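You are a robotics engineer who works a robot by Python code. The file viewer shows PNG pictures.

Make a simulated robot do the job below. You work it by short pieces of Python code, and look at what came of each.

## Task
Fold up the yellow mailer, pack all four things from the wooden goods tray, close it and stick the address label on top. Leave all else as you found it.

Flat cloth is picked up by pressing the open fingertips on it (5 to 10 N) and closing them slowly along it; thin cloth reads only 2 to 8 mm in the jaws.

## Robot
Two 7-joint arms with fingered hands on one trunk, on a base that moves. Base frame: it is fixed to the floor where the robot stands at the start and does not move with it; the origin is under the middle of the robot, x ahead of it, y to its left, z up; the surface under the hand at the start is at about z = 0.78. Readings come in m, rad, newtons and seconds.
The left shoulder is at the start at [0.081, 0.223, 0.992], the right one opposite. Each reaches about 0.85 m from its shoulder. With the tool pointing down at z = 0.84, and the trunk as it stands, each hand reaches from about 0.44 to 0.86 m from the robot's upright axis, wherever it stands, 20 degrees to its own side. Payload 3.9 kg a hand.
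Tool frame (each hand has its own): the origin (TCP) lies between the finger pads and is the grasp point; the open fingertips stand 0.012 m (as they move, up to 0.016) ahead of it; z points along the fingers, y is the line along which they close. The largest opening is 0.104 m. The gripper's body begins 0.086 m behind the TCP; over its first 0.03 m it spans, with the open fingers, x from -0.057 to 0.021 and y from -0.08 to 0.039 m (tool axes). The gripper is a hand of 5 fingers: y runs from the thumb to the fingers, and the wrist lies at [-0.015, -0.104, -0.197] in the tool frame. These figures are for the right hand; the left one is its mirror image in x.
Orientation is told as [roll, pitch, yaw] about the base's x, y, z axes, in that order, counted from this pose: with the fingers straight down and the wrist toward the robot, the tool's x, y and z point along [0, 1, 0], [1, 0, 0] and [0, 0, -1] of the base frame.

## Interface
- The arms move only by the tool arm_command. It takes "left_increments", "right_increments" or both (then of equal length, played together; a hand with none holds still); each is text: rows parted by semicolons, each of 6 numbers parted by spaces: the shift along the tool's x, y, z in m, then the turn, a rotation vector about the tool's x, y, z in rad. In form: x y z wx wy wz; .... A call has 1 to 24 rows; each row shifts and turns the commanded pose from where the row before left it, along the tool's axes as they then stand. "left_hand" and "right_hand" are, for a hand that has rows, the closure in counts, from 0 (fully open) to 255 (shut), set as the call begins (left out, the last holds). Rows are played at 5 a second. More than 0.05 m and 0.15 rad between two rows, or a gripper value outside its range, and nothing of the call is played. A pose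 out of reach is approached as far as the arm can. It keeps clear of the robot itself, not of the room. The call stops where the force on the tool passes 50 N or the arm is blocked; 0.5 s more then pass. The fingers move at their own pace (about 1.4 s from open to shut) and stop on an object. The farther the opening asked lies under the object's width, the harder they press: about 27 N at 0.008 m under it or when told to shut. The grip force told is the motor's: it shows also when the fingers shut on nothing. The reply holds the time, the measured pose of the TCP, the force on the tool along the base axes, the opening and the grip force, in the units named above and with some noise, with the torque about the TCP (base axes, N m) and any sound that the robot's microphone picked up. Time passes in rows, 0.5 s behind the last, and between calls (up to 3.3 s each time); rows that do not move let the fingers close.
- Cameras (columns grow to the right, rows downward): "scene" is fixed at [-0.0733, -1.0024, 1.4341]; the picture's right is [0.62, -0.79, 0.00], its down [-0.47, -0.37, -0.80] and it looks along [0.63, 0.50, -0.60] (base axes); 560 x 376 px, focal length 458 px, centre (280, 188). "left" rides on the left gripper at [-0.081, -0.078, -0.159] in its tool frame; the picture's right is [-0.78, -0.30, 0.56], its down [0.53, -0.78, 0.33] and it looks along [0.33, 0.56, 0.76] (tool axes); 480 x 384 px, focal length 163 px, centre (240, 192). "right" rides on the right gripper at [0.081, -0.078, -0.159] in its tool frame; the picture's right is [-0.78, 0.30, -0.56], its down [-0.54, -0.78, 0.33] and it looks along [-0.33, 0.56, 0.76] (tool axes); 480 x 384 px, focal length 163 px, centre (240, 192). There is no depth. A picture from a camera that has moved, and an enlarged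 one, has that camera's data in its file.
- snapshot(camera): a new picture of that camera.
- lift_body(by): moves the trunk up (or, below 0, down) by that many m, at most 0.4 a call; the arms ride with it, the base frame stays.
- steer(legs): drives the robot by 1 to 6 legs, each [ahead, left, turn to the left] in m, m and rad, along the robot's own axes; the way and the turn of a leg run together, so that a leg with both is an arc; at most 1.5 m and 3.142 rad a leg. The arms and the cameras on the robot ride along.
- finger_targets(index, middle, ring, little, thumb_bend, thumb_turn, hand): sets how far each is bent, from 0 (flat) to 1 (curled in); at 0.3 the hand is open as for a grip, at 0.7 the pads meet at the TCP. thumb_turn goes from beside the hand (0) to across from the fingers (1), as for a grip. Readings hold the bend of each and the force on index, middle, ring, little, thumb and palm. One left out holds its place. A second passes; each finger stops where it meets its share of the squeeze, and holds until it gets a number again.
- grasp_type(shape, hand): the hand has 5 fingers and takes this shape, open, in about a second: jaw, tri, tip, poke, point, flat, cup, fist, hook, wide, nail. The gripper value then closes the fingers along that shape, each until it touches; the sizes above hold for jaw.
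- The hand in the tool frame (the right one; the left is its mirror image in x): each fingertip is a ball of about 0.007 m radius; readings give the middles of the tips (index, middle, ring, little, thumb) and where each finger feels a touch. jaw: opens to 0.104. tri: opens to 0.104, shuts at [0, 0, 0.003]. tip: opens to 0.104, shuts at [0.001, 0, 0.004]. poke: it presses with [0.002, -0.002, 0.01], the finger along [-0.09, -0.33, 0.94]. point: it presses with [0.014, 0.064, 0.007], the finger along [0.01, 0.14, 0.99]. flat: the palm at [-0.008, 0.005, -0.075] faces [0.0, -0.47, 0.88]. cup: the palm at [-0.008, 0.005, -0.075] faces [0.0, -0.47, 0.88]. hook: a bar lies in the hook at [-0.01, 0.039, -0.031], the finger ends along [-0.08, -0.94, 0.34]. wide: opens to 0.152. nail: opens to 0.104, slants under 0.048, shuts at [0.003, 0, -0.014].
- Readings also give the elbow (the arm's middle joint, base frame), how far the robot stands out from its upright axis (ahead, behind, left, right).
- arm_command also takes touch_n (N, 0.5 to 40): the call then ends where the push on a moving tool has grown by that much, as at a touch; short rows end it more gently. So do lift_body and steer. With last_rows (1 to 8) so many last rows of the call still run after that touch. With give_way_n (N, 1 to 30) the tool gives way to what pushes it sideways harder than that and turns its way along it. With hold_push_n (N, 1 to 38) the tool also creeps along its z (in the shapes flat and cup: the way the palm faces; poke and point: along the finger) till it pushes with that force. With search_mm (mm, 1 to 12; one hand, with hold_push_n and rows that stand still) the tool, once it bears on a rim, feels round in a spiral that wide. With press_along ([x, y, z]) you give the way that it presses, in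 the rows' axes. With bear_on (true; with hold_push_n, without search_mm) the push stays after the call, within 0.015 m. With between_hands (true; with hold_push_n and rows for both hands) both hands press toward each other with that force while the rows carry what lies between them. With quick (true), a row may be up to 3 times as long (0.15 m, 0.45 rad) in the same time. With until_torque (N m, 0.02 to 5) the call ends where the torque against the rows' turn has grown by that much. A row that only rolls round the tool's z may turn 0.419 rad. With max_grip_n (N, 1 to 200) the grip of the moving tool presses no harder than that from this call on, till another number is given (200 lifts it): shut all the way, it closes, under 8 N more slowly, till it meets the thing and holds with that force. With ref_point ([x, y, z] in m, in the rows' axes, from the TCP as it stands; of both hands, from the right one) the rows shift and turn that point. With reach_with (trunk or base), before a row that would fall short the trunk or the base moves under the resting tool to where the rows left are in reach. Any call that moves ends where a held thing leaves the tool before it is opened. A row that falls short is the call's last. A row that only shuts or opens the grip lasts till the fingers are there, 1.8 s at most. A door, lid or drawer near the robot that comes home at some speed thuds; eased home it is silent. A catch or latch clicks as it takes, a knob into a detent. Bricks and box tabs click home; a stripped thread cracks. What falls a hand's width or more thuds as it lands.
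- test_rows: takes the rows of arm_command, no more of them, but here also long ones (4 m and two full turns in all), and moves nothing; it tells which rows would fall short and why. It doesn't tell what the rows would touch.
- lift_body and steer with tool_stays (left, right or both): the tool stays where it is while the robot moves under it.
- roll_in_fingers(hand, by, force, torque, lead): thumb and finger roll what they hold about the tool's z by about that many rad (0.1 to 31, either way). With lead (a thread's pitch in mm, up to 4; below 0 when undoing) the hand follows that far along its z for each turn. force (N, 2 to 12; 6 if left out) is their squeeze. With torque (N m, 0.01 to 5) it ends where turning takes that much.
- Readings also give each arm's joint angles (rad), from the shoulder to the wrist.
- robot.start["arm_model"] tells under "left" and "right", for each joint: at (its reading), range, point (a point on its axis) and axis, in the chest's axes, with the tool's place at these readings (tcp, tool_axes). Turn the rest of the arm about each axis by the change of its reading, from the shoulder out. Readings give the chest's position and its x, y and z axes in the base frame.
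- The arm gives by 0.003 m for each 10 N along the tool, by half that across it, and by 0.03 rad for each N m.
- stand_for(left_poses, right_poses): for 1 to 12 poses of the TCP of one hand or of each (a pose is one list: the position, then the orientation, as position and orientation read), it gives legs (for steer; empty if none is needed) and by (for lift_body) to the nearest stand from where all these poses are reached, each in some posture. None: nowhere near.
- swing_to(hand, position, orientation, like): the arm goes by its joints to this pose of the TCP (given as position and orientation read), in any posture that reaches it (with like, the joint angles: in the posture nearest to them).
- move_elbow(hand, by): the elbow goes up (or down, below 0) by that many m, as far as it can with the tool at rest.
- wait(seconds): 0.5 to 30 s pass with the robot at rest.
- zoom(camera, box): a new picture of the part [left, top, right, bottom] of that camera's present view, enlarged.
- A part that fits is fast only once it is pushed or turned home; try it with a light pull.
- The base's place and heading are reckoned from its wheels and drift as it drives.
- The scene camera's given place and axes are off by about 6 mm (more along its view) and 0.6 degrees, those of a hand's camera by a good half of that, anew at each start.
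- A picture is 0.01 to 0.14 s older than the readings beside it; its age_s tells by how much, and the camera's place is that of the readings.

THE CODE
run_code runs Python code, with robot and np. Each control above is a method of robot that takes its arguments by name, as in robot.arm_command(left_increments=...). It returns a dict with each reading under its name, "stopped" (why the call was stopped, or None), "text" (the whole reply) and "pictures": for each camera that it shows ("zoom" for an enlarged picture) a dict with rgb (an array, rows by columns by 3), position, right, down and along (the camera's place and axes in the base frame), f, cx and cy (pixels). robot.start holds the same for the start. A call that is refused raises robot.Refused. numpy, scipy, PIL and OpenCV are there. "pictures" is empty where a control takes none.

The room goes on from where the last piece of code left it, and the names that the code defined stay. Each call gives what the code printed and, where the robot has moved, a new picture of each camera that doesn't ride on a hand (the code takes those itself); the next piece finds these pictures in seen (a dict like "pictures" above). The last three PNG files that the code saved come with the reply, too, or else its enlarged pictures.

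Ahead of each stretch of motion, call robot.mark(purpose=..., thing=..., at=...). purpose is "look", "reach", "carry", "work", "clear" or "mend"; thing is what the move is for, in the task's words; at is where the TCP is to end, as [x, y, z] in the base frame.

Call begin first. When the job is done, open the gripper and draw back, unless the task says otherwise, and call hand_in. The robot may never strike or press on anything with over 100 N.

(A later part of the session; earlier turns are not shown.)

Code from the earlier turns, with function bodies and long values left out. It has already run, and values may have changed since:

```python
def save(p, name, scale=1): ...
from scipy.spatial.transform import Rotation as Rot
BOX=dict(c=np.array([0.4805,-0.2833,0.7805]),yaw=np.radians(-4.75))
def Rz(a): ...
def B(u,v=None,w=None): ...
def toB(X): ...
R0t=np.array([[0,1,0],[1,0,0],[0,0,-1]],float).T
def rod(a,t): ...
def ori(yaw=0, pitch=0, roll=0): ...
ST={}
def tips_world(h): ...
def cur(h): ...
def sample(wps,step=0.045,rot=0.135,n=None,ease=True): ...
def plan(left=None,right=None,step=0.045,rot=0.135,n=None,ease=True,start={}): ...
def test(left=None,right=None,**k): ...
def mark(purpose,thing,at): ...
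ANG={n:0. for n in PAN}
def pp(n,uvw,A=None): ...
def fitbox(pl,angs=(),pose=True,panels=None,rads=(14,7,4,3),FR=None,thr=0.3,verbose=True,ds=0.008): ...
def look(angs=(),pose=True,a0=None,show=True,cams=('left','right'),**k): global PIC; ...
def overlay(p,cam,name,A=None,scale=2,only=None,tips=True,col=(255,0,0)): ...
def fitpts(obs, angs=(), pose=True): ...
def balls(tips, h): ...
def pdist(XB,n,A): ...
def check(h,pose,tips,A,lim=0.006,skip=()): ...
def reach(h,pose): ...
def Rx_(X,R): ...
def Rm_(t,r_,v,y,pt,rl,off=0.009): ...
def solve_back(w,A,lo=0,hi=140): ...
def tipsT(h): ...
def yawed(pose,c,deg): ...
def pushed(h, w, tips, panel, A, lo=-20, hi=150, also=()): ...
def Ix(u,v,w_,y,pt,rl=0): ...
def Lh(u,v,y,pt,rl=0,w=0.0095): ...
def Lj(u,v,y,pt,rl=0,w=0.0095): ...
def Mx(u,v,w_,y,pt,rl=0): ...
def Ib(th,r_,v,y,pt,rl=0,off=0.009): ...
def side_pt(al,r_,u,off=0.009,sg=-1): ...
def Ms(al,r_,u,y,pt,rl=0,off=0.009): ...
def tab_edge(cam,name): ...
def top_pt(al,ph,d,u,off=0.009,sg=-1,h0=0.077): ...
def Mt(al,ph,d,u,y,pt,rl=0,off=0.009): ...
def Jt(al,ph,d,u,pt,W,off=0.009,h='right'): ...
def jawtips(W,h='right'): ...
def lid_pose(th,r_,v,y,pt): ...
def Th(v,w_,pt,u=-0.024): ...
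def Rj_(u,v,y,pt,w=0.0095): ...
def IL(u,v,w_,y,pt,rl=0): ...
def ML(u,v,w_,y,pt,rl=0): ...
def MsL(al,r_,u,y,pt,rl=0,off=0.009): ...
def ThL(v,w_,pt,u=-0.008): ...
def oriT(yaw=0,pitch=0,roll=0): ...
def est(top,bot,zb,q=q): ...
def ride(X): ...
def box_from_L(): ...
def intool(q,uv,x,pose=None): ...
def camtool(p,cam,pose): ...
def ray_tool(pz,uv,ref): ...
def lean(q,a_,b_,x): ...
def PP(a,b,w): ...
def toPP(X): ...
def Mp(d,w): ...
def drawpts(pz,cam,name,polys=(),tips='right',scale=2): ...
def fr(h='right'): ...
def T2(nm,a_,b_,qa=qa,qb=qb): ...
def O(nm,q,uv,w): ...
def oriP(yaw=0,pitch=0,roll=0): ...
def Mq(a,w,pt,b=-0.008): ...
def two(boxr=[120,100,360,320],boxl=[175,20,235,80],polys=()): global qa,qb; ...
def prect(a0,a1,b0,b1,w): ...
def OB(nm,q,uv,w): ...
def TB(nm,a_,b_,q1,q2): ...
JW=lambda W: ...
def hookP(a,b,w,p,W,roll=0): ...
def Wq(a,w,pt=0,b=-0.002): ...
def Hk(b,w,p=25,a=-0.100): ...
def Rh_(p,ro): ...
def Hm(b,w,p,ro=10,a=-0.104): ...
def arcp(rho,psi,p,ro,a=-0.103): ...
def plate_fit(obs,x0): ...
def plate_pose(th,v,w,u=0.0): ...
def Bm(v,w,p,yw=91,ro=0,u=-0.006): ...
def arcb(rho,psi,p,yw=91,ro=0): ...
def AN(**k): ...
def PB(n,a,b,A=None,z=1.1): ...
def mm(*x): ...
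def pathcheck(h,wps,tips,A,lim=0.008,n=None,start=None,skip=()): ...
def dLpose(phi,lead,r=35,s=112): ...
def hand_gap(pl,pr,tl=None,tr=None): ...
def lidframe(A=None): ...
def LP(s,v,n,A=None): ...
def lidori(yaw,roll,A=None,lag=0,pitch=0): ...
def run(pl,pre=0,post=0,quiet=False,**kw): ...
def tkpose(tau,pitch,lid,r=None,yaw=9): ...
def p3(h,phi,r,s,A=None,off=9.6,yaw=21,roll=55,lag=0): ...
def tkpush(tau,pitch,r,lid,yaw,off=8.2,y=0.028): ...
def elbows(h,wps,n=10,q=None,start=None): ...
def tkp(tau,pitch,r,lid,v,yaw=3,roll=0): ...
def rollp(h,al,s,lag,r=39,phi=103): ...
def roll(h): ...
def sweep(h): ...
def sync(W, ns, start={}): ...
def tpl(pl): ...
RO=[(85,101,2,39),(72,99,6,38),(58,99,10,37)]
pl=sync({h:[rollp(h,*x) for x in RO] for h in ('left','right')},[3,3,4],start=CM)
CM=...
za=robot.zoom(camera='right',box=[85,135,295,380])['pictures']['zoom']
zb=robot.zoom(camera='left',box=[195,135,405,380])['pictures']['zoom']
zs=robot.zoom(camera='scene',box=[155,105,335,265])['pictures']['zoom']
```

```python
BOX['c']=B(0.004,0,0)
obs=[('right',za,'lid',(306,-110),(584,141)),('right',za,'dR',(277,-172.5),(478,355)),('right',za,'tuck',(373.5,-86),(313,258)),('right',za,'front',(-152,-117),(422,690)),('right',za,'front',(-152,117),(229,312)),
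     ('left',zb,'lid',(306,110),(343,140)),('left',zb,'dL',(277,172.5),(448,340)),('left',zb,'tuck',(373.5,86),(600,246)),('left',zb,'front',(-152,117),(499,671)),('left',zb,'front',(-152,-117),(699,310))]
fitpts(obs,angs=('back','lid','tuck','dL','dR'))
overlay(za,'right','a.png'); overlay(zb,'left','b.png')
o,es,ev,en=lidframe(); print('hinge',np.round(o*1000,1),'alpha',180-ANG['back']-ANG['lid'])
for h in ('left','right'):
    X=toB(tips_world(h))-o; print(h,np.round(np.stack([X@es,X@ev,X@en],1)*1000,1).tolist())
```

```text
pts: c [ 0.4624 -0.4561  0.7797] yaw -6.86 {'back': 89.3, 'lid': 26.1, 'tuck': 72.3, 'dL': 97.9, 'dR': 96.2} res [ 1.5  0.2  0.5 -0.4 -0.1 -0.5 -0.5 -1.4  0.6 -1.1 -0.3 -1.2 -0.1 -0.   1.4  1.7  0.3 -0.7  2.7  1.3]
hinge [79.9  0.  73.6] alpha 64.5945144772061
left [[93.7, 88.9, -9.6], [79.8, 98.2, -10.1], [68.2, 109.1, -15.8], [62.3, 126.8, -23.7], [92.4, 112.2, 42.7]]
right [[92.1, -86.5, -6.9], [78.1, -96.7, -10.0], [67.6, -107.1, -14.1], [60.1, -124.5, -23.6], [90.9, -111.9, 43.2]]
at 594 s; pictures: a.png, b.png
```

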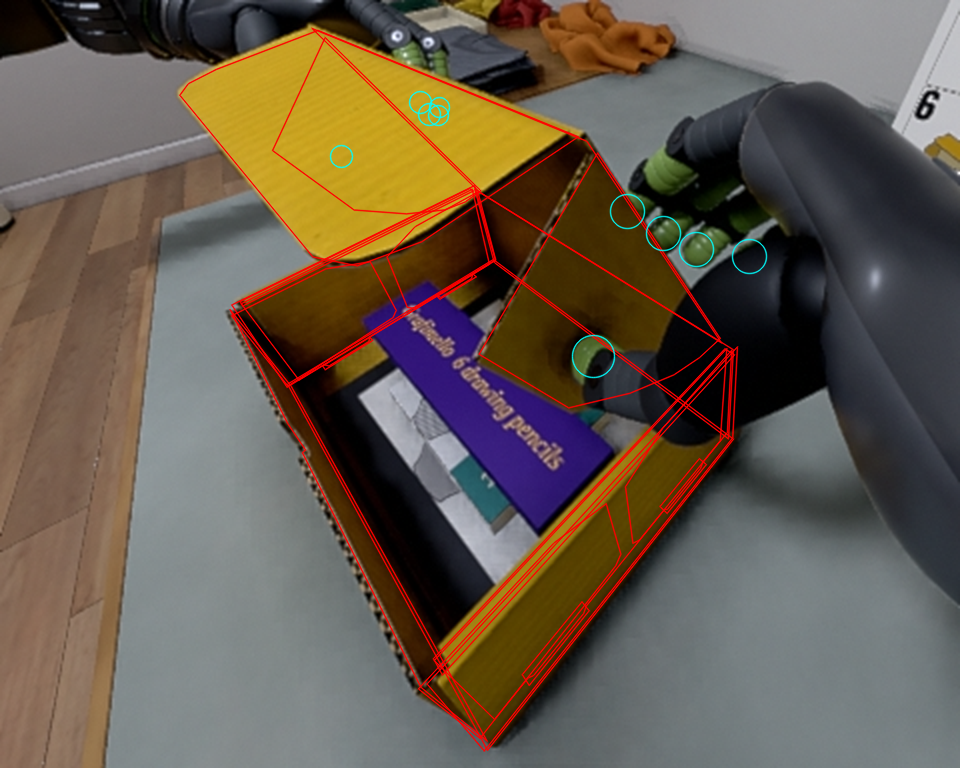

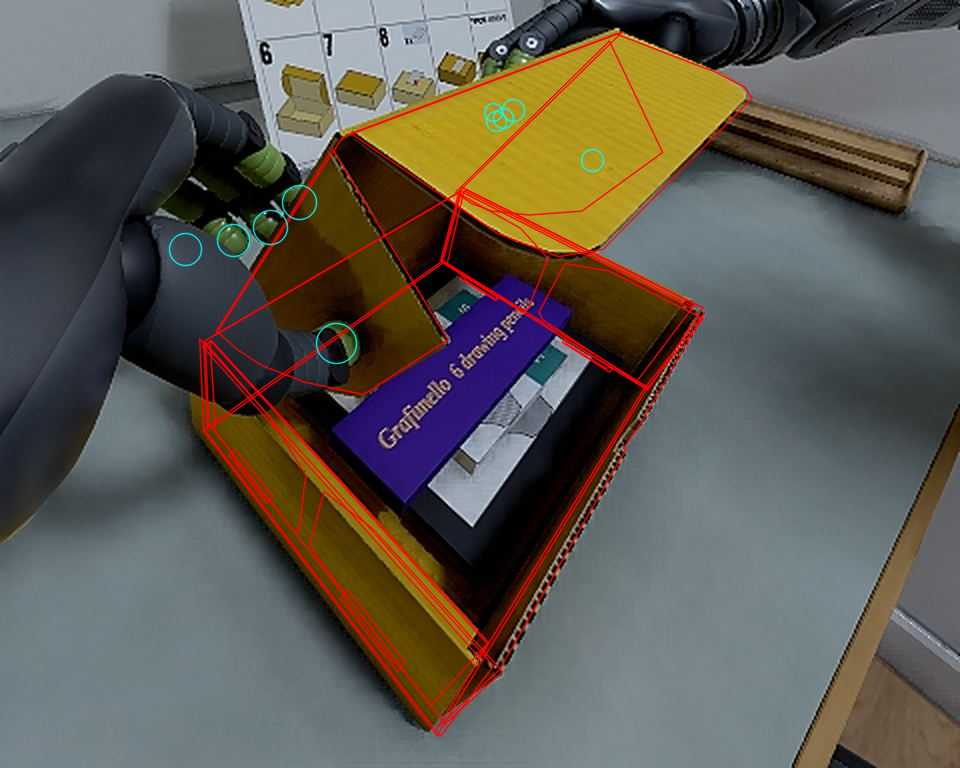

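```python
Hn=B(lidframe()[0]); vax=Rz(BOX['yaw'])@np.array([0,1.,0])
def about(ps,c,ang):  # turn a pose about the box's v axis through c; ang>0 closes the lid
    Q=rod(vax,-np.radians(ang)); return (c+Q@(ps[0]-c),Q@ps[1])
def roll2(h,d,lag):
    ps=about(CM[h],Hn,d); ix=ps[0]+ps[1]@np.array(ST[h+'_fingertips'][0]); return about(ps,ix,-lag)
W={h:[roll2(h,14,2.5),roll2(h,29.5,5)] for h in ('left','right')}
A35=AN(lid=ANG['lid']+29.5)
for h in W:
    print(h,np.round(toB(W[h][-1][0])*1000),check(h,W[h][-1],ST[h+'_fingertips'],A35,0.015)); elbows(h,W[h],n=5)
pl=sync(W,[4,4],start=CM)
if tpl(pl):
    run(pl,post=2); fr('left'); fr('right'); print(np.round(toB(ST['right_elbow'])*1000),np.round(toB(ST['left_elbow'])*1000))
    CM={h:W[h][-1] for h in W}
    ANG.update(lid=A35['lid']); look((),pose=False)
```

```text
left [ -6. 102. 113.] ['lid:mid1.0 -2out@(229,96)', 'efL:th1.0 +14in@(-167,177)', 'dL:th1.0 -3out@(247,154)', 'oL:th1.0 +9in@(-24,210)', 'sL:th1.0 +7out@(-24,203)', 'iL:th1.0 +7out@(-24,183)']
  el [-347.  339.  252.] wr [-47. 299. 231.] [ 1.09  0.8  -1.12  1.33  2.41 -0.87 -0.57] e0.000
  el [-358.  340.  244.] wr [-58. 299. 221.] [ 1.04  0.81 -1.09  1.37  2.43 -0.84 -0.65] e0.000
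  el [-374.  341.  229.] wr [-75. 298. 203.] [ 0.94  0.83 -1.02  1.42  2.46 -0.8  -0.8 ] e0.000
  el [-388.  339.  214.] wr [-89. 297. 184.] [ 0.85  0.84 -0.95  1.45  2.5  -0.78 -0.95] e0.000
  el [-401.  334.  199.] wr [-101.  297.  164.] [ 0.76  0.83 -0.88  1.46  2.54 -0.79 -1.11] e0.000
  el [-405.  331.  192.] wr [-106.  297.  156.] [ 0.72  0.82 -0.84  1.45  2.56 -0.8  -1.19] e0.000
right [  -4. -104.  114.] ['lid:idx1.0 -0out@(242,-86)', 'dR:th1.0 -4out@(245,-151)', 'oR:th1.0 +10in@(-21,-212)', 'sR:th1.0 +8out@(-21,-202)', 'iR:th1.0 +8out@(-21,-182)']
  el [-162. -579.  245.] wr [ -41. -301.  230.] [ 0.87  1.   -1.13  2.04  0.66 -0.33  1.3 ] e0.000
  el [-172. -579.  231.] wr [ -52. -301.  221.] [ 0.78  0.99 -1.06  2.06  0.53 -0.33  1.32] e0.000
  el [-189. -579.  208.] wr [ -68. -300.  204.] [ 0.64  0.96 -0.96  2.09  0.34 -0.31  1.33] e0.000
  el [-208. -576.  185.] wr [ -82. -300.  186.] [ 0.5   0.92 -0.86  2.1   0.17 -0.28  1.31] e0.000
  el [-229. -572.  164.] wr [ -95. -300.  167.] [ 0.38  0.87 -0.78  2.1   0.03 -0.24  1.27] e0.000
  el [-239. -570.  155.] wr [ -99. -300.  158.] [ 0.32  0.85 -0.75  2.09 -0.03 -0.21  1.25] e0.000
every row is in reach
  > left_mean force: [0.88, 1.65, 0.84]
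  > left_touch: [[-0.0056, 0.0217, 0.0061], -, -, -, [-0.004, -0.025, 0.0082]]
  > right_mean force: [1.07, -1.97, 1.42]
  > right_touch: [[0.0066, 0.0225, 0.0063], -, -, -, [0.0041, -0.0264, 0.0092]]
  > left joints allow a turn about the tool's z of: [2.094, -0.698]
  > right joints allow a turn about the tool's z of: [1.92, -4.887]
L tcpB [ -7.2 105.2 115.3] ypr [-53.6  48.7 -24.5] F_B [0.5 2.4 0.9] w 0.0393 ff [1.7, 0.0, 0.0, 0.0, 1.5, 0.0] q [ 0.67  0.8  -0.74  1.46  2.47 -0.83 -1.13]
R tcpB [  -5.9 -104.1  113.4] ypr [54.9 47.8 24.4] F_B [ 1.3 -1.1  0.9] w 0.0404 ff [2.1, 0.1, 0.1, 0.0, 1.7, 0.1] q [ 0.33  0.86 -0.75  2.1  -0.03 -0.21  1.25]
{'bend': [0.55, 0.55, 0.55, 0.55, 0.54, 1.0], 'finger forces': [1.7, 0.0, 0.0, 0.0, 1.5, 0.0], 'gripper_width': 0.0393, 'gripper_force': 0.0, 'touch': [[-0.0056, 0.0217, 0.0061], None, None, None, [-0.004, -0.025, 0.0082]], 'mean force': [0.88, 1.65, 0.84], 'fingertips': [[-0.0053, 0.028, 0.0034], [0.0113, 0.0259, 0.004], [0.0277, 0.028, 0.0004], [0.0434, 0.0295, -0.0124], [0.0, -0.0286, 0.0029]]}
{'bend': [0.55, 0.55, 0.54, 0.54, 0.54, 1.0], 'finger forces': [2.1, 0.1, 0.1, 0.0, 1.7, 0.1], 'gripper_width': 0.0404, 'gripper_force': 0.1, 'touch': [[0.0066, 0.0225, 0.0063], None, None, None, [0.0041, -0.0264, 0.0092]], 'mean force': [1.07, -1.97, 1.42], 'fingertips': [[0.0052, 0.0271, 0.004], [-0.0114, 0.0274, 0.0036], [-0.0263, 0.0278, 0.0002], [-0.0433, 0.0305, -0.0122], [-0.0003, -0.0286, 0.004]]}
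[-239. -573.  157.] [-409.  325.  178.]
at 597 s; pictures: scene, l.png, r.png
```

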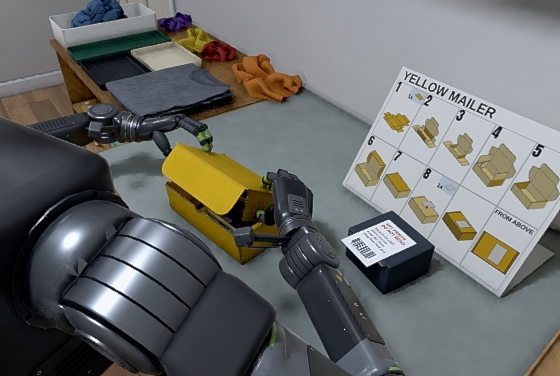

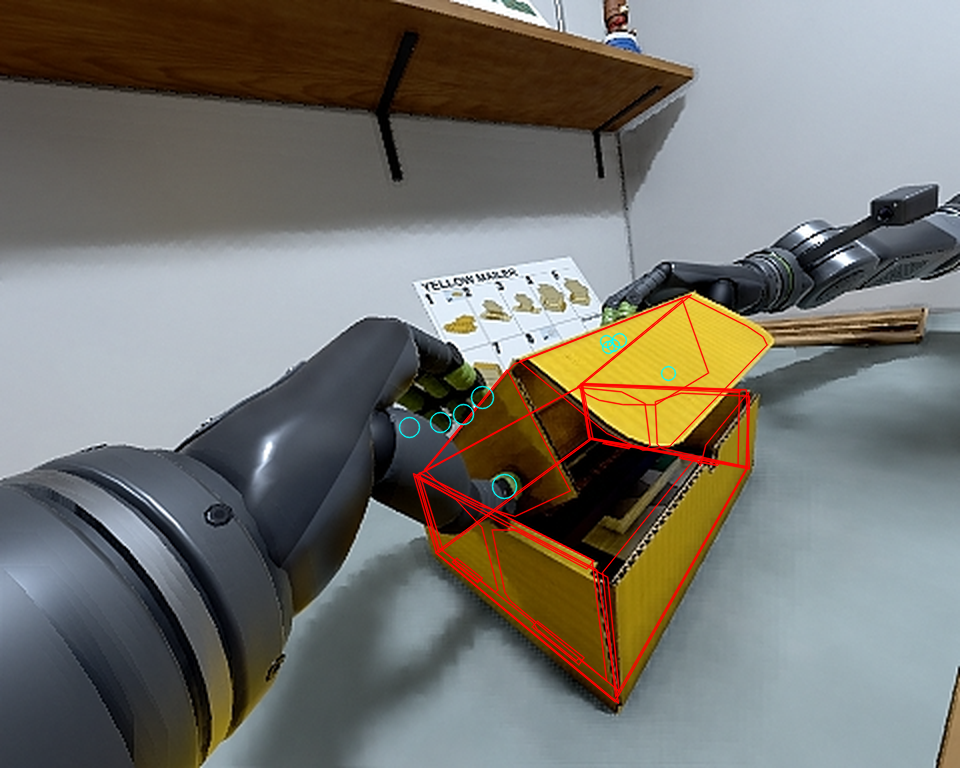

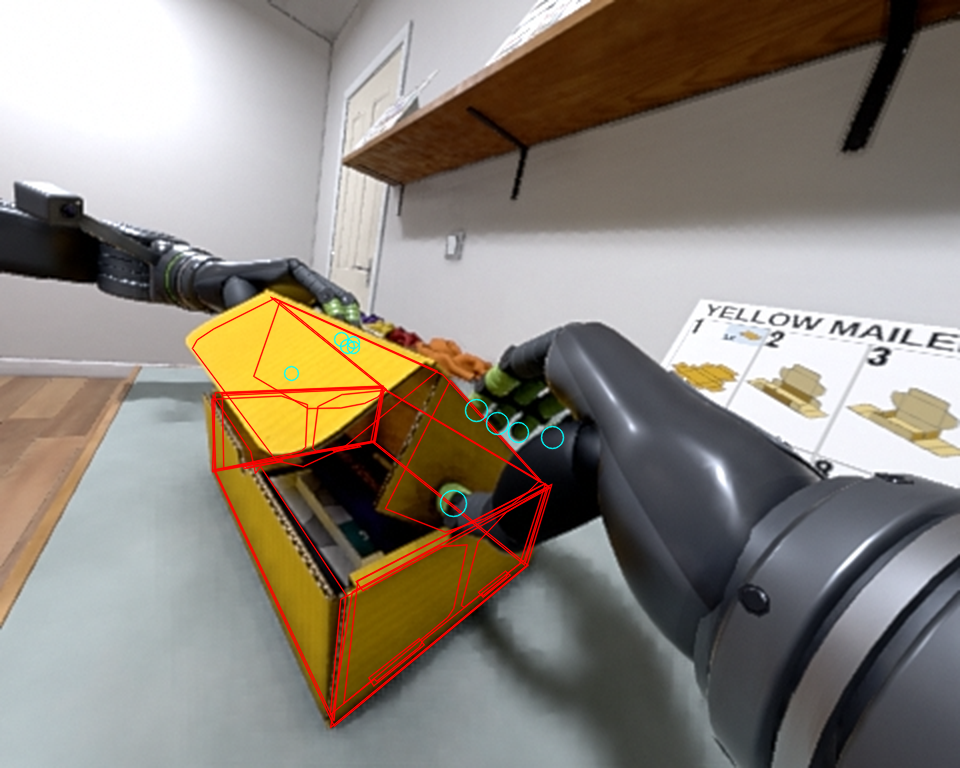

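```python
za=robot.zoom(camera='right',box=[85,135,295,380])['pictures']['zoom']
zb=robot.zoom(camera='left',box=[195,135,405,380])['pictures']['zoom']
overlay(za,'right','a.png',tips=False); overlay(zb,'left','b.png',tips=False)
```

```text
at 597 s; pictures: a.png, b.png
```

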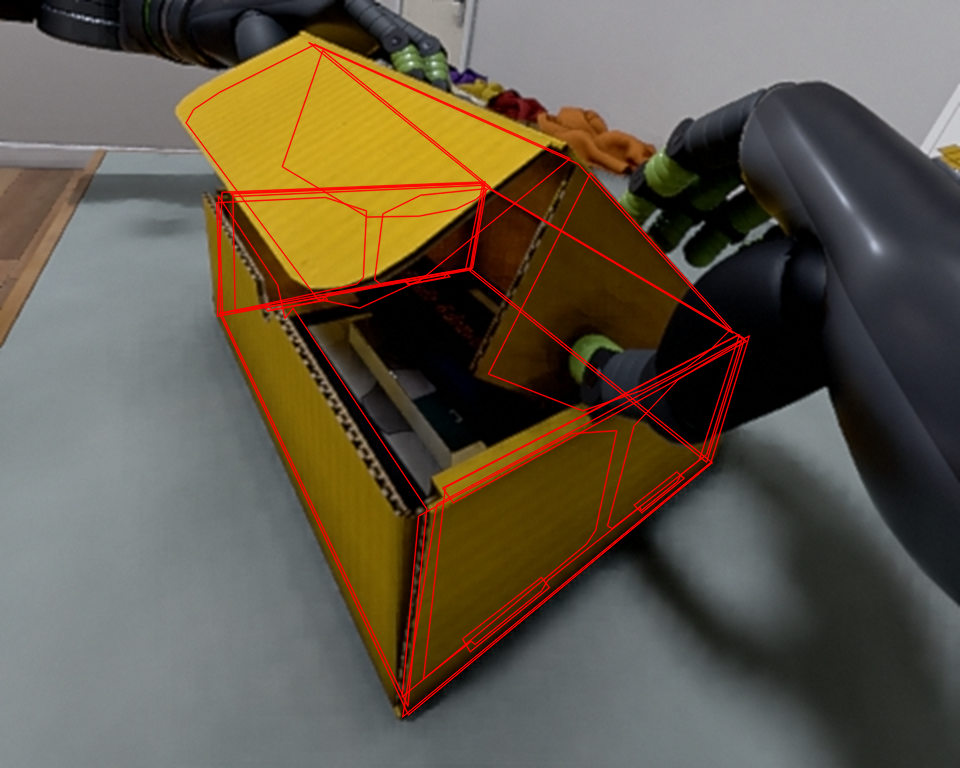

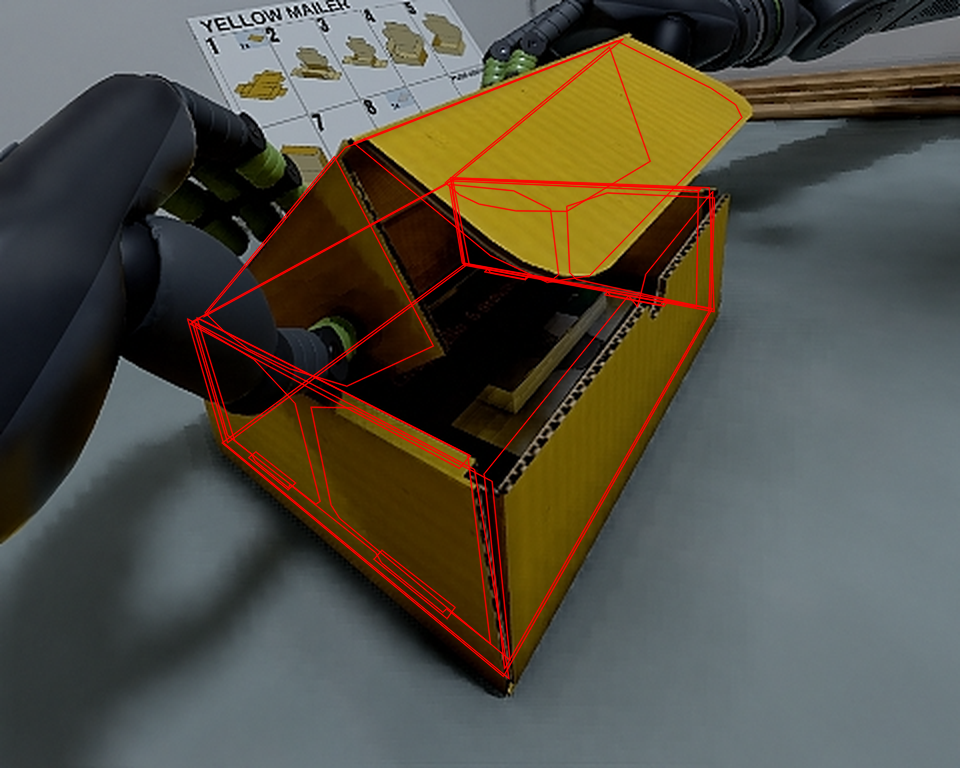

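```python
obs=[('right',za,'lid',(306,-110),(569,153)),('right',za,'dR',(277,-172.5),(472,369)),('right',za,'tuck',(373.5,-86),(306,288)),('right',za,'front',(-152,-117),(409,513)),('right',za,'front',(-152,117),(208,197)),('right',za,'base',(-79,-118),(401,711)),('right',za,'tuck',(373.5,86),(178,116)),
     ('left',zb,'lid',(306,110),(346,147)),('left',zb,'dL',(277,172.5),(443,354)),('left',zb,'tuck',(373.5,86),(606,269)),('left',zb,'front',(-152,117),(499,490)),('left',zb,'front',(-152,-117),(726,196)),('left',zb,'base',(-79,118),(510,686))]
fitpts(obs,angs=('back','lid','tuck','dL','dR','front'))
o,es,ev,en=lidframe(); print('hinge',np.round(o*1000,1),'alpha',180-ANG['back']-ANG['lid'])
for h in ('left','right'):
    X=toB(tips_world(h))-o; print(h,np.round(np.stack([X@es,X@ev,X@en],1)*1000,1).tolist())
for n,uv in (('lid',(306,0)),('tuck',(373.5,0)),('front',(-152,30))): print(n,uv,np.round(pp(n,np.array([*uv,1.1])/1000)*1000,1))
overlay(za,'right','a.png',tips=False); overlay(zb,'left','b.png',tips=False)
```

```text
pts: c [ 0.4607 -0.4539  0.7797] yaw -6.55 {'back': 91.2, 'lid': 52.7, 'tuck': 72.6, 'dL': 96.1, 'dR': 96.7, 'front': 84.9} res [-0.   1.   1.5 -1.  -1.8  0.6 -0.5  0.1 -1.4 -0.6 -1.  -1.4 -1.9 -0.   1.4 -2.4 -2.1 -1.6 -1.4  1.4  0.5 -0.8 -2.2 -1.5  0.9 -1.1]
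hinge [77.4  0.  73.6] alpha 36.01204014074227
left [[90.3, 88.0, -9.8], [76.3, 97.2, -9.2], [64.2, 108.0, -14.0], [57.7, 125.7, -21.5], [92.8, 111.0, 42.2]]
right [[88.7, -90.3, -6.9], [74.9, -99.2, -9.1], [64.1, -109.5, -12.2], [55.9, -127.0, -21.1], [90.8, -113.8, 43.8]]
lid (306, 0) [-47.6   0.  164.4]
tuck (373.5, 0) [-101.7    0.   124.2]
front (-152, 30) [-85.5  30.   73.8]
at 597 s; pictures: a.png, b.png
```

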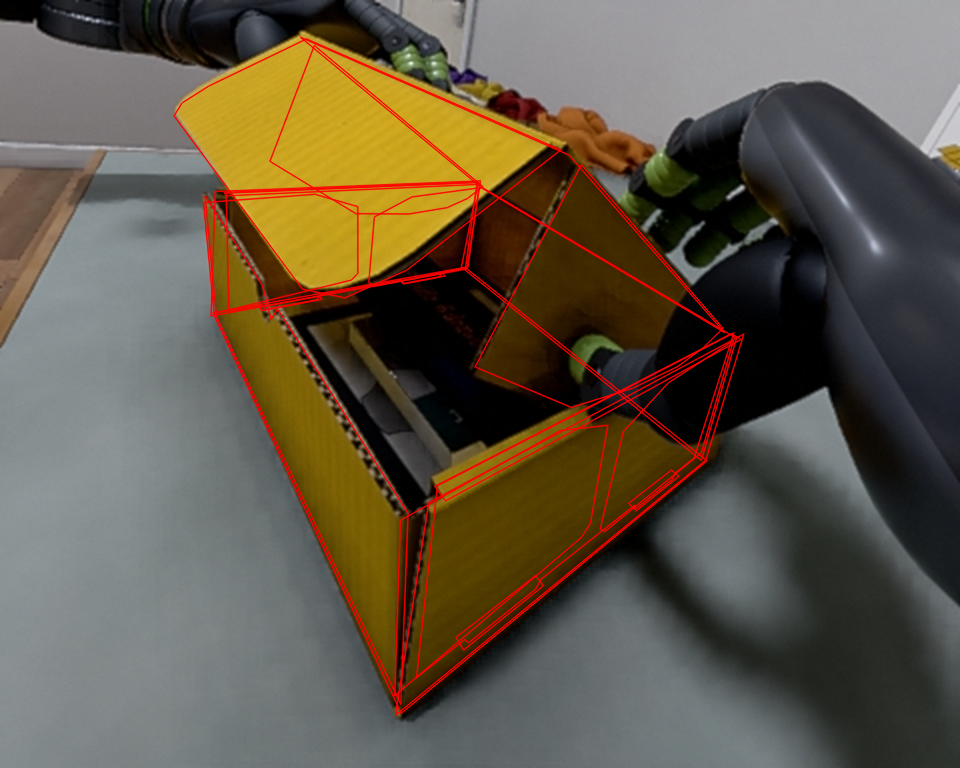

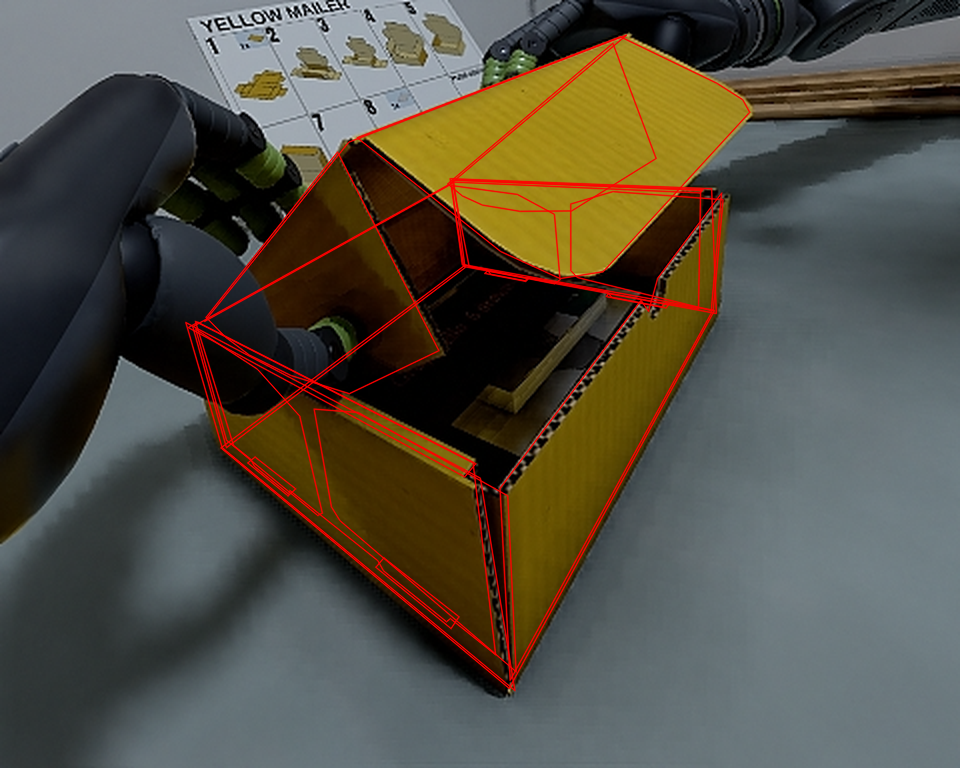

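```python
def ANa(al,tau=None,back=None):
    b=ANG['back'] if back is None else back
    return AN(back=b,lid=180-al-b,tuck=ANG['tuck'] if tau is None else tau,dL=88,dR=88)
WC=0.05; tC=np.array([[0.006,0.032,0.004],[-0.0112,0.031,0.004],[-0.0266,0.032,0],[-0.042,0.034,-0.012],[0,-0.032,0.003]])
def corner(al,tau,r,v=0,gt=0,gi=0,back=None,D=0.0635):
    A=ANa(al,tau,back); o,es,ev,en=lidframe(A)
    th=pp('tuck',np.array([306+r,v,1.1-9.8-gt])/1000,A); n_=(th-o)@en; s_=(th-o)@es; dn=n_+0.0085+gi/1000
    ix=o+(s_-np.sqrt(D*D-dn*dn))*es+v/1000*ev-(0.0085+gi/1000)*en; d=ix-th; pit=np.degrees(np.arctan2(d[2],d[0]))-1
    R=ori(0,pit,0); return (B(th)-R@tC[4],R),pit,(ix-o)@es*1000
for x in ((36,72.6,42),(35,85,40),(33,104,37),(26,104,37),(19,102,36)):
    ps,pit,si=corner(*x); print(x,np.round(toB(ps[0])*1000),'pitch %.0f s_idx %.0f'%(pit,si),'%.2f'%reach('right',ps),check('right',ps,tC,ANa(*x[:2]),0.01),'tip',np.round(pp('tuck',np.array([373.5,0,0])/1000,ANa(*x[:2]))*1000,1))
C0=corner(36,72.6,42,gt=4,gi=0.5)[0]
dv=lambda u,v,w: B(u/1000,v/1000,w/1000)-B(0,0,0)
Rn=cur('right')
wR=[(Rn[0]+dv(-2,-24,14),Rn[1]),(mm(-25,-125,182),ori(26,30,14)),(mm(-48,-45,194),ori(5,16,3)),(C0[0]+dv(-3,-4,18),C0[1]),C0]
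pathcheck('right',wR,tC,ANa(36),0.012)
S,_=sample([Rn]+wR); print([hand_gap(cur('left'),ps,tr=tC)[2] for ps in S])
elbows('right',wR,n=6); r=test(right=wR+[corner(33,104,37)[0],corner(19,102,36)[0]])
```

```text
(36, 72.6, 42) [-56.   0. 155.] pitch 9 s_idx 132 0.39 ['lid:mid1.0 -2out@(283,-11)', 'tuck:th1.0 +0out@(348,-0)'] tip [-102.4    0.   125. ]
(35, 85, 40) [-52.   0. 148.] pitch 12 s_idx 126 0.39 ['lid:mid1.0 -2out@(276,-11)', 'tuck:th1.0 +0out@(346,-0)'] tip [-93.4   0.  111.2]
(33, 104, 37) [-43.   0. 136.] pitch 13 s_idx 112 0.40 ['lid:mid1.0 -2out@(262,-11)', 'tuck:th1.0 +0out@(343,0)'] tip [-75.2   0.   94.3]
(26, 104, 37) [-50.  -0. 121.] pitch 20 s_idx 112 0.39 ['lid:mid1.0 -2out@(262,-11)', 'tuck:th1.0 +0out@(343,-0)'] tip [-76.6   0.   75.5]
(19, 102, 36) [-55.   0. 106.] pitch 26 s_idx 113 0.39 ['front:th1.0 +9in@(-167,0)', 'lid:mid1.0 -2out@(263,-11)', 'tuck:th1.0 +0out@(342,0)'] tip [-78.   0.  57.]
r 0 [  -5. -106.  113.] reach 0.35 ['lid:idx1.0 +3out@(240,-88)', 'efR:th1.0 +10in@(-163,-179)', 'dR:th1.0 -6out@(243,-157)', 'oR:th1.0 +5in@(-24,-208)', 'sR:th1.0 +5out@(-24,-198)', 'iR:th1.0 +5in@(-24,-185)']
r 1 [  -6. -129.  126.] reach 0.34 ['lid:idx1.0 +12out@(249,-111)', 'dR:idx1.0 +12out@(249,-90)']
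r 2 [ -14. -130.  152.] reach 0.30 []
r 3 [ -17. -129.  164.] reach 0.27 []
r 4 [ -21. -128.  174.] reach 0.25 []
r 5 [ -24. -125.  181.] reach 0.24 []
r 6 [ -29. -116.  186.] reach 0.24 ['lid:th1.0 +6in@(316,-122)', 'tuck:th1.0 +10out@(310,-122)', 'dR:th1.0 +11out@(316,-111)']
r 7 [-36. -93. 191.] reach 0.27 ['lid:th1.0 +10in@(326,-98)', 'tuck:th1.0 +9out@(312,-98)']
r 8 [-43. -64. 193.] reach 0.30 []
r 9 [-52. -34. 193.] reach 0.35 []
r 10 [-61.  -4. 177.] reach 0.39 ['lid:mid1.0 +12out@(299,-16)']
r 11 [-58.   0. 158.] reach 0.39 ['lid:mid1.0 -1out@(286,-11)', 'tuck:th1.0 +4out@(348,0)']
[161, 184, 188, 190, 191, 192, 185, 167, 143, 119, 89, 78]
  el [-241. -572.  157.] wr [-100. -303.  158.] [ 0.32  0.86 -0.75  2.09 -0.03 -0.2   1.26] e0.000
  el [-243. -596.  183.] wr [-115. -321.  197.] [ 0.32  0.96 -0.7   2.23  0.01 -0.32  1.29] e0.000
  el [-213. -571.  176.] wr [-154. -284.  256.] [ 0.47  0.89 -0.77  2.43  0.06 -0.89  1.24] e0.000
  el [-166. -499.  157.] wr [-180. -234.  302.] [ 0.67  0.66 -0.86  2.48  0.07 -1.48  1.17] e0.002
  el [-156. -351.  125.] wr [-197. -140.  338.] [ 0.74  0.19 -0.89  2.34 -0.15 -1.98  0.98] e0.000
  el [-269. -196.  105.] wr [-195.  -38.  361.] [ 0.51 -0.37 -0.72  2.03 -0.72 -1.98  0.54] e0.007
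  el [-269. -196.  106.] wr [-189.  -15.  338.] [ 0.51 -0.37 -0.75  1.93 -0.69 -1.98  0.64] e0.002
14 rows: every row is in reach
right fingertips at the last pose, as now bent (base frame): [[0.433, -0.445, 0.894], [0.431, -0.462, 0.894], [0.428, -0.477, 0.898], [0.423, -0.493, 0.91], [0.382, -0.445, 0.87]]
at 597 s; pictures: scene
```

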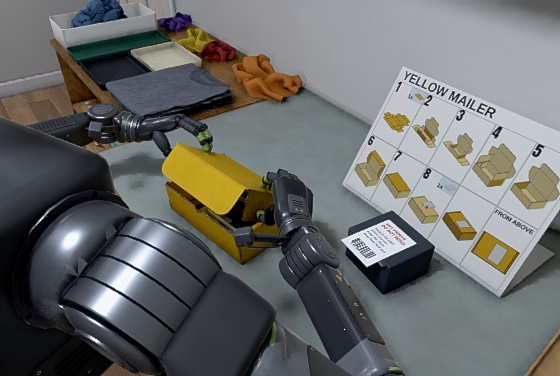

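```python
def oriq(th,yaw,roll): return Rz(BOX['yaw'])@Rot.from_euler('y',-np.radians(th)).as_matrix()@Rz(np.radians(yaw))@Rot.from_euler('x',np.radians(roll)).as_matrix()@R0t
wR=[(Rn[0]+dv(-2,-24,14),Rn[1]),(mm(-14,-138,175),oriq(14,22,44)),(mm(-36,-95,198),oriq(6,14,22)),(C0[0]+dv(0,-22,30),oriq(8,4,5)),C0]
pathcheck('right',wR,tC,ANa(36),0.012)
elbows('right',wR,n=8); r=test(right=wR+[corner(33,104,37)[0],corner(19,102,36)[0]])
tO=jawtips(0.104,'left')
LS=(mm(80+1.1+8.5+1,22,42),ori(-93,0,-8))
print(np.round(toB(LS[0]+tO@LS[1].T)*1000,1).tolist(),check('left',LS,tO,ANa(36,back=89),0.012),reach('left',LS),hand_gap(LS,C0,tO,tC),hand_gap(LS,corner(19,102,36)[0],tO,tC))
```

```text
r 0 [  -5. -106.  113.] reach 0.35 ['lid:idx1.0 +3out@(240,-88)', 'efR:th1.0 +10in@(-163,-179)', 'dR:th1.0 -6out@(243,-157)', 'oR:th1.0 +5in@(-24,-208)', 'sR:th1.0 +5out@(-24,-198)', 'iR:th1.0 +5in@(-24,-185)']
r 1 [  -6. -128.  125.] reach 0.34 ['lid:idx1.0 +11out@(248,-110)', 'dR:idx1.0 +11out@(248,-90)']
r 2 [  -9. -135.  146.] reach 0.32 []
r 3 [ -10. -136.  155.] reach 0.31 []
r 4 [ -11. -137.  163.] reach 0.31 []
r 5 [ -13. -138.  171.] reach 0.31 []
r 6 [ -17. -136.  181.] reach 0.30 []
r 7 [ -23. -123.  190.] reach 0.29 []
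r 8 [ -31. -107.  196.] reach 0.28 []
r 9 [-39. -88. 198.] reach 0.29 []
r 10 [-48. -62. 196.] reach 0.31 []
r 11 [-56. -35. 191.] reach 0.34 []
r 12 [-59.  -9. 174.] reach 0.37 ['lid:mid1.0 +11out@(295,-19)']
r 13 [-58.   0. 158.] reach 0.39 ['lid:mid1.0 -1out@(286,-11)', 'tuck:th1.0 +4out@(348,0)']
  el [-241. -572.  157.] wr [-100. -303.  158.] [ 0.32  0.86 -0.75  2.09 -0.03 -0.2   1.26] e0.000
  el [-240. -600.  190.] wr [-102. -330.  187.] [ 0.33  0.99 -0.72  2.18  0.05 -0.21  1.31] e0.000
  el [-206. -611.  240.] wr [ -95. -329.  233.] [ 0.62  1.1  -0.93  2.24  0.34 -0.36  1.37] e0.000
  el [-182. -608.  272.] wr [ -86. -320.  275.] [ 0.89  1.13 -1.08  2.26  0.67 -0.54  1.35] e0.000
  el [-150. -581.  276.] wr [ -98. -286.  325.] [ 1.04  1.03 -1.08  2.32  0.78 -0.94  1.41] e0.000
  el [ -99. -511.  275.] wr [-127. -222.  361.] [ 1.2   0.78 -1.13  2.34  0.73 -1.41  1.54] e0.000
  el [ -62. -413.  282.] wr [-161. -141.  372.] [ 1.31  0.47 -1.25  2.26  0.65 -1.79  1.66] e0.000
  el [ -53. -318.  317.] wr [-187.  -51.  364.] [ 1.46  0.19 -1.44  2.05  0.68 -1.98  1.83] e0.000
  el [ -58. -287.  321.] wr [-189.  -15.  338.] [ 1.48  0.1  -1.54  1.93  0.7  -1.98  1.9 ] e0.000
15 rows: every row is in reach
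right fingertips at the last pose, as now bent (base frame): [[0.433, -0.445, 0.894], [0.431, -0.462, 0.894], [0.428, -0.477, 0.898], [0.423, -0.493, 0.91], [0.382, -0.445, 0.87]]
[[81.2, -36.6, 39.9], [97.8, -37.5, 36.5], [115.1, -39.4, 38.1], [132.8, -37.3, 54.8], [93.5, 81.9, 40.0]] ['back:idx0.8 -7out@(135,-34)', 'lid:idx0.7 -4in@(147,-31)'] 0.6453093419980878 ('cam', 'idx0.5', 80) ('idx0.0', 'mid0.8', 91)
at 597 s; pictures: scene
```

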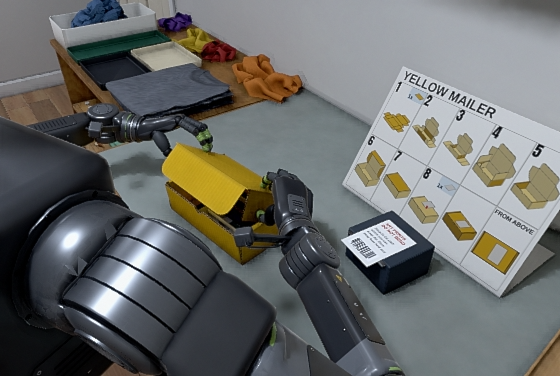

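```python
pl=plan(right=wR); n=len(pl['right'])
Lk=(CM['left'][0]+dv(0,8,0),CM['left'][1]); pl['left']=list(plan(left=[Lk],n=1,start=CM)['left'])+[np.zeros(6)]*(n-1)
if tpl(pl):
    mark('reach','tuck flap of the yellow mailer',C0[0])
    run(pl,post=2,right_hand=171); fr('left'); fr('right'); print(np.round(toB(ST['right_elbow'])*1000))
    CM['left']=Lk; ANG.update(dL=89,dR=88); look((),pose=False)
```

```text
every row is in reach
  > left_mean force: [0.3, 0.15, 0.66]
  > left_touch: [[-0.0065, 0.0211, 0.0063], -, -, -, [-0.0041, -0.0319, 0.0121]]
  > right_mean force: [0.12, -0.01, 0.64]
  > right_touch: [[0.0057, 0.0275, 0.0076], [-0.0126, 0.0303, 0.0108], -, -, -]
  > left joints allow a turn about the tool's z of: [2.094, -0.698]
  > right joints allow a turn about the tool's z of: [1.222, -4.712]
L tcpB [ -3.5 112.1 115.1] ypr [-53.9  48.5 -24.7] F_B [-0.6  0.7 -0.7] w 0.0399 ff [0.4, 0.0, 0.0, 0.1, 0.5, 0.1] q [ 0.67  0.8  -0.74  1.45  2.48 -0.85 -1.13]
R tcpB [-59.9   0.6 157.2] ypr [-0.2  8.5  0. ] F_B [0.2 1.2 1.6] w 0.0505 ff [0.6, 1.0, 0.0, 0.0, 0.1, 0.1] q [ 1.52  0.09 -1.58  1.94  0.74 -1.96  1.96]
{'bend': [0.55, 0.55, 0.55, 0.55, 0.55, 1.0], 'finger forces': [0.4, 0.0, 0.0, 0.1, 0.5, 0.1], 'gripper_width': 0.0399, 'gripper_force': 0.0, 'touch': [[-0.0065, 0.0211, 0.0063], None, None, None, [-0.0041, -0.0319, 0.0121]], 'mean force': [0.3, 0.15, 0.66], 'fingertips': [[-0.0064, 0.0264, 0.0041], [0.0113, 0.0259, 0.004], [0.0277, 0.028, 0.0004], [0.0434, 0.0295, -0.0124], [0.0, -0.0286, 0.0029]]}
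{'bend': [0.51, 0.5, 0.51, 0.51, 0.51, 1.0], 'finger forces': [0.6, 1.0, 0.0, 0.0, 0.1, 0.1], 'gripper_width': 0.0505, 'gripper_force': 0.0, 'touch': [[0.0057, 0.0275, 0.0076], [-0.0126, 0.0303, 0.0108], None, None, None], 'mean force': [0.12, -0.01, 0.64], 'fingertips': [[0.0061, 0.0316, 0.0036], [-0.0116, 0.0329, 0.0039], [-0.0283, 0.0328, -0.0003], [-0.043, 0.035, -0.0115], [-0.0002, -0.0331, 0.0025]]}
[ -57. -286.  336.]
at 601 s; pictures: scene, l.png, r.png
```

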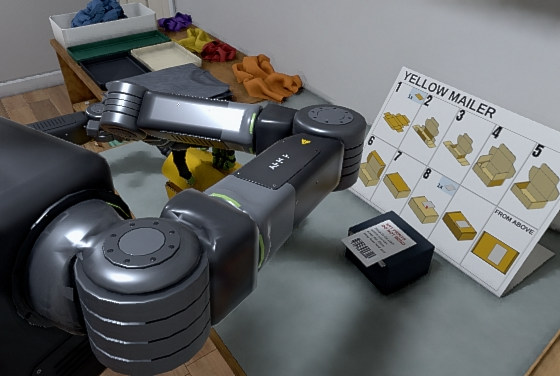

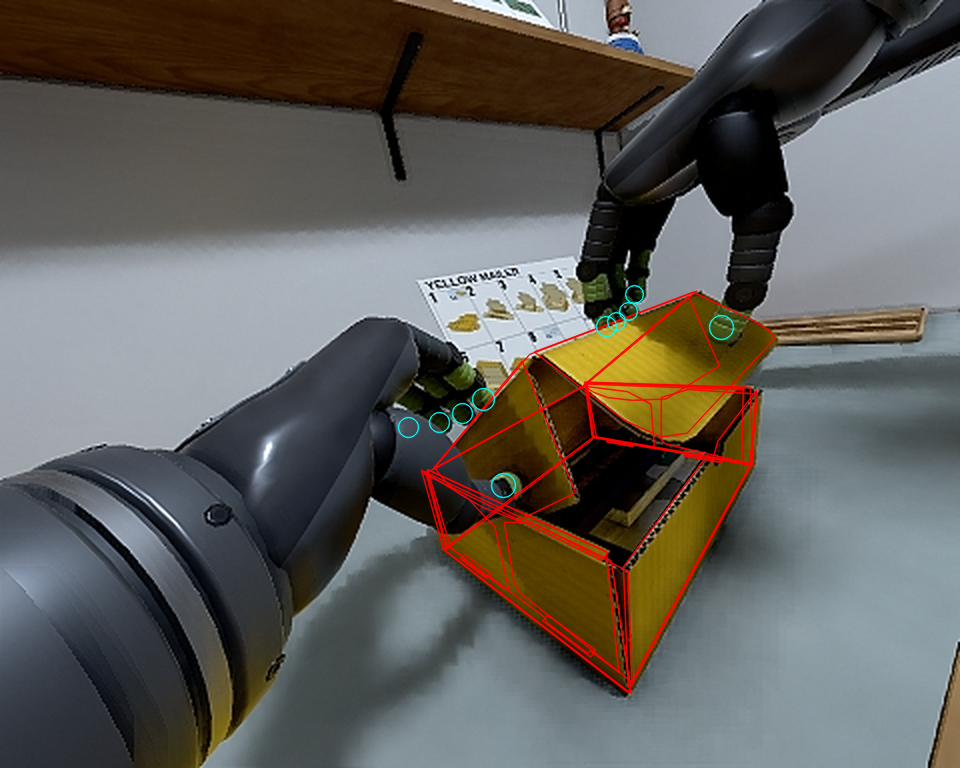

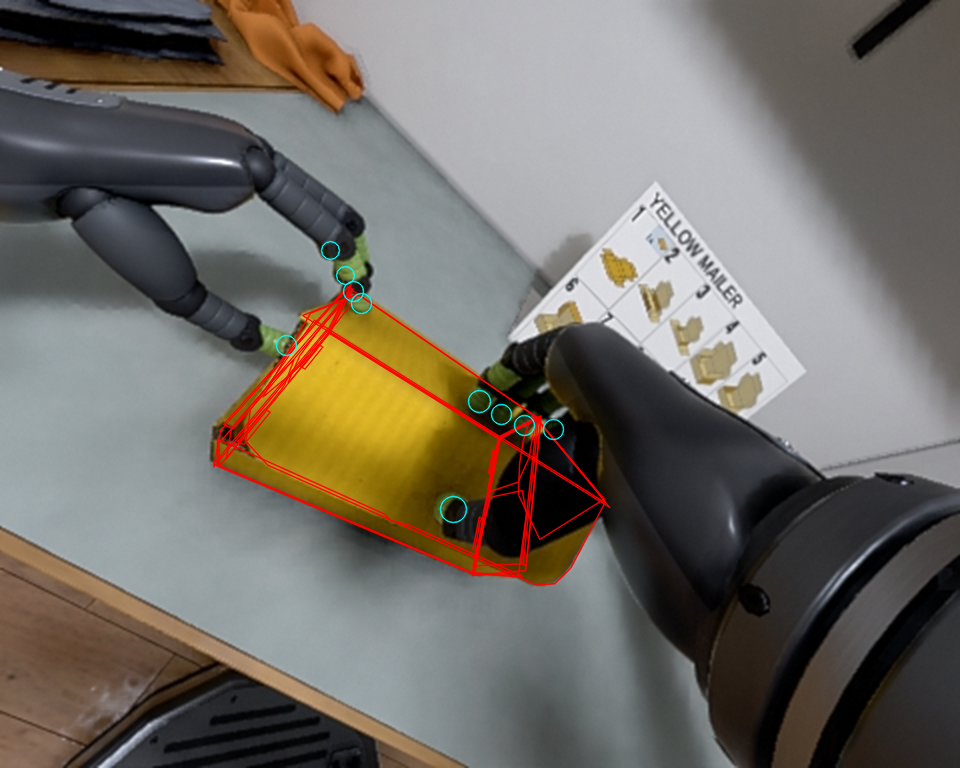

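```python
A89=ANa(36,back=89)
for u_ in (96.5,):
  for yw in (-85,-86,-87):
    LS=(mm(u_,24,42),ori(yw,-6,0)); N,C,Rr=balls(tO,'left'); d,sg,X=pdist(toB(LS[0]+C@LS[1].T),'back',A89); d=d-Rr
    print(yw,[(n,round(x*1000,1)) for n,x in zip(N,d) if x<0.006],round(reach('left',LS),3))
LS=(mm(96.5,24,42),ori(-86,-6,0))
Ln=cur('left')
wL=[(Ln[0]+dv(3,26,12),Ln[1]),(mm(50,168,135),oriq(18,-42,-32)),(mm(112,95,110),ori(-75,-4,-6)),(LS[0]+dv(10,6,22),LS[1]),LS]
tl=lambda f: jawtips(min(0.104,0.04+0.16*f),'left')
pathcheck('left',wL,tl,A89,0.012)
S,_=sample([Ln]+wL); print([hand_gap(ps,cur('right'),tl=tO)[2] for ps in S])
elbows('left',wL,n=8); r=test(left=wL)
```

```text
-85 [('idx0.5', np.float64(0.6)), ('idx0.7', np.float64(4.1)), ('idx0.8', np.float64(4.6)), ('th0.6', np.float64(3.9)), ('th0.8', np.float64(-0.3)), ('th0.9', np.float64(2.3)), ('th1.0', np.float64(1.9))] 0.607
-86 [('idx0.5', np.float64(-0.4)), ('idx0.7', np.float64(3.2)), ('idx0.8', np.float64(3.6)), ('th0.6', np.float64(4.5)), ('th0.8', np.float64(0.6)), ('th0.9', np.float64(3.3)), ('th1.0', np.float64(2.9))] 0.609
-87 [('idx0.5', np.float64(-1.3)), ('idx0.7', np.float64(2.2)), ('idx0.8', np.float64(2.6)), ('idx0.9', np.float64(5.1)), ('idx1.0', np.float64(5.4)), ('th0.6', np.float64(5.1)), ('th0.8', np.float64(1.4)), ('th0.9', np.float64(4.2)), ('th1.0', np.float64(4.0))] 0.61
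l 0 [ -4. 112. 115.] reach 0.50 ['lid:idx1.0 -1out@(244,97)', 'dL:th1.0 -1out@(246,153)', 'oL:th1.0 +9out@(-21,213)', 'sL:th1.0 +9out@(-21,194)', 'iL:th1.0 +10in@(-21,181)']
l 1 [ -1. 136. 126.] reach 0.51 []
l 2 [ 14. 154. 132.] reach 0.52 []
l 3 [ 24. 160. 133.] reach 0.53 []
l 4 [ 33. 164. 134.] reach 0.54 []
l 5 [ 43. 167. 135.] reach 0.55 []
l 6 [ 56. 167. 135.] reach 0.57 []
l 7 [ 72. 160. 132.] reach 0.58 []
l 8 [ 86. 148. 129.] reach 0.60 []
l 9 [ 98. 133. 124.] reach 0.61 []
l 10 [107. 114. 117.] reach 0.62 []
l 11 [112.  91. 108.] reach 0.63 []
l 12 [112.  57.  90.] reach 0.62 []
l 13 [105.  28.  59.] reach 0.61 ['back:th1.0 +11out@(142,88)', 'lid:th0.9 +11out@(136,82)']
l 14 [97. 24. 42.] reach 0.61 ['back:idx0.5 -0out@(154,-30)', 'lid:idx0.5 -0out@(144,-30)']
[81, 100, 120, 128, 134, 134, 135, 140, 146, 143, 135, 122, 89, 57, 46]
  el [-404.  328.  180.] wr [-102.  308.  157.] [ 0.68  0.8  -0.74  1.44  2.47 -0.85 -1.13] e0.000
  el [-390.  336.  199.] wr [-87. 344. 182.] [ 0.78  0.81 -0.76  1.33  2.45 -0.96 -1.08] e0.000
  el [-352.  340.  237.] wr [-49. 346. 234.] [ 1.02  0.8  -0.93  1.24  2.27 -1.04 -0.91] e0.000
  el [-311.  330.  271.] wr [ -8. 330. 279.] [ 1.22  0.72 -1.08  1.13  2.09 -1.16 -0.78] e0.000
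  el [-257.  293.  298.] wr [ 46. 296. 307.] [ 1.37  0.54 -1.18  0.91  1.97 -1.3  -0.84] e0.000
  el [-210.  235.  316.] wr [ 93. 250. 315.] [ 1.45  0.32 -1.24  0.62  1.9  -1.43 -1.06] e0.000
  el [-179.  167.  329.] wr [123. 194. 312.] [ 1.5   0.09 -1.29  0.34  1.86 -1.5  -1.33] e0.000
  el [-181.  162.  304.] wr [118. 120. 280.] [ 1.42  0.08 -1.33  0.56  1.8  -1.38 -1.36] e0.000
  el [-189.  171.  284.] wr [106. 108. 249.] [ 1.36  0.11 -1.35  0.66  1.78 -1.31 -1.32] e0.000
14 rows: every row is in reach
left fingertips at the last pose, as now bent (base frame): [[0.553, -0.466, 0.815], [0.569, -0.468, 0.815], [0.586, -0.47, 0.819], [0.601, -0.473, 0.83], [0.561, -0.413, 0.822]]
at 601 s; pictures: scene
```

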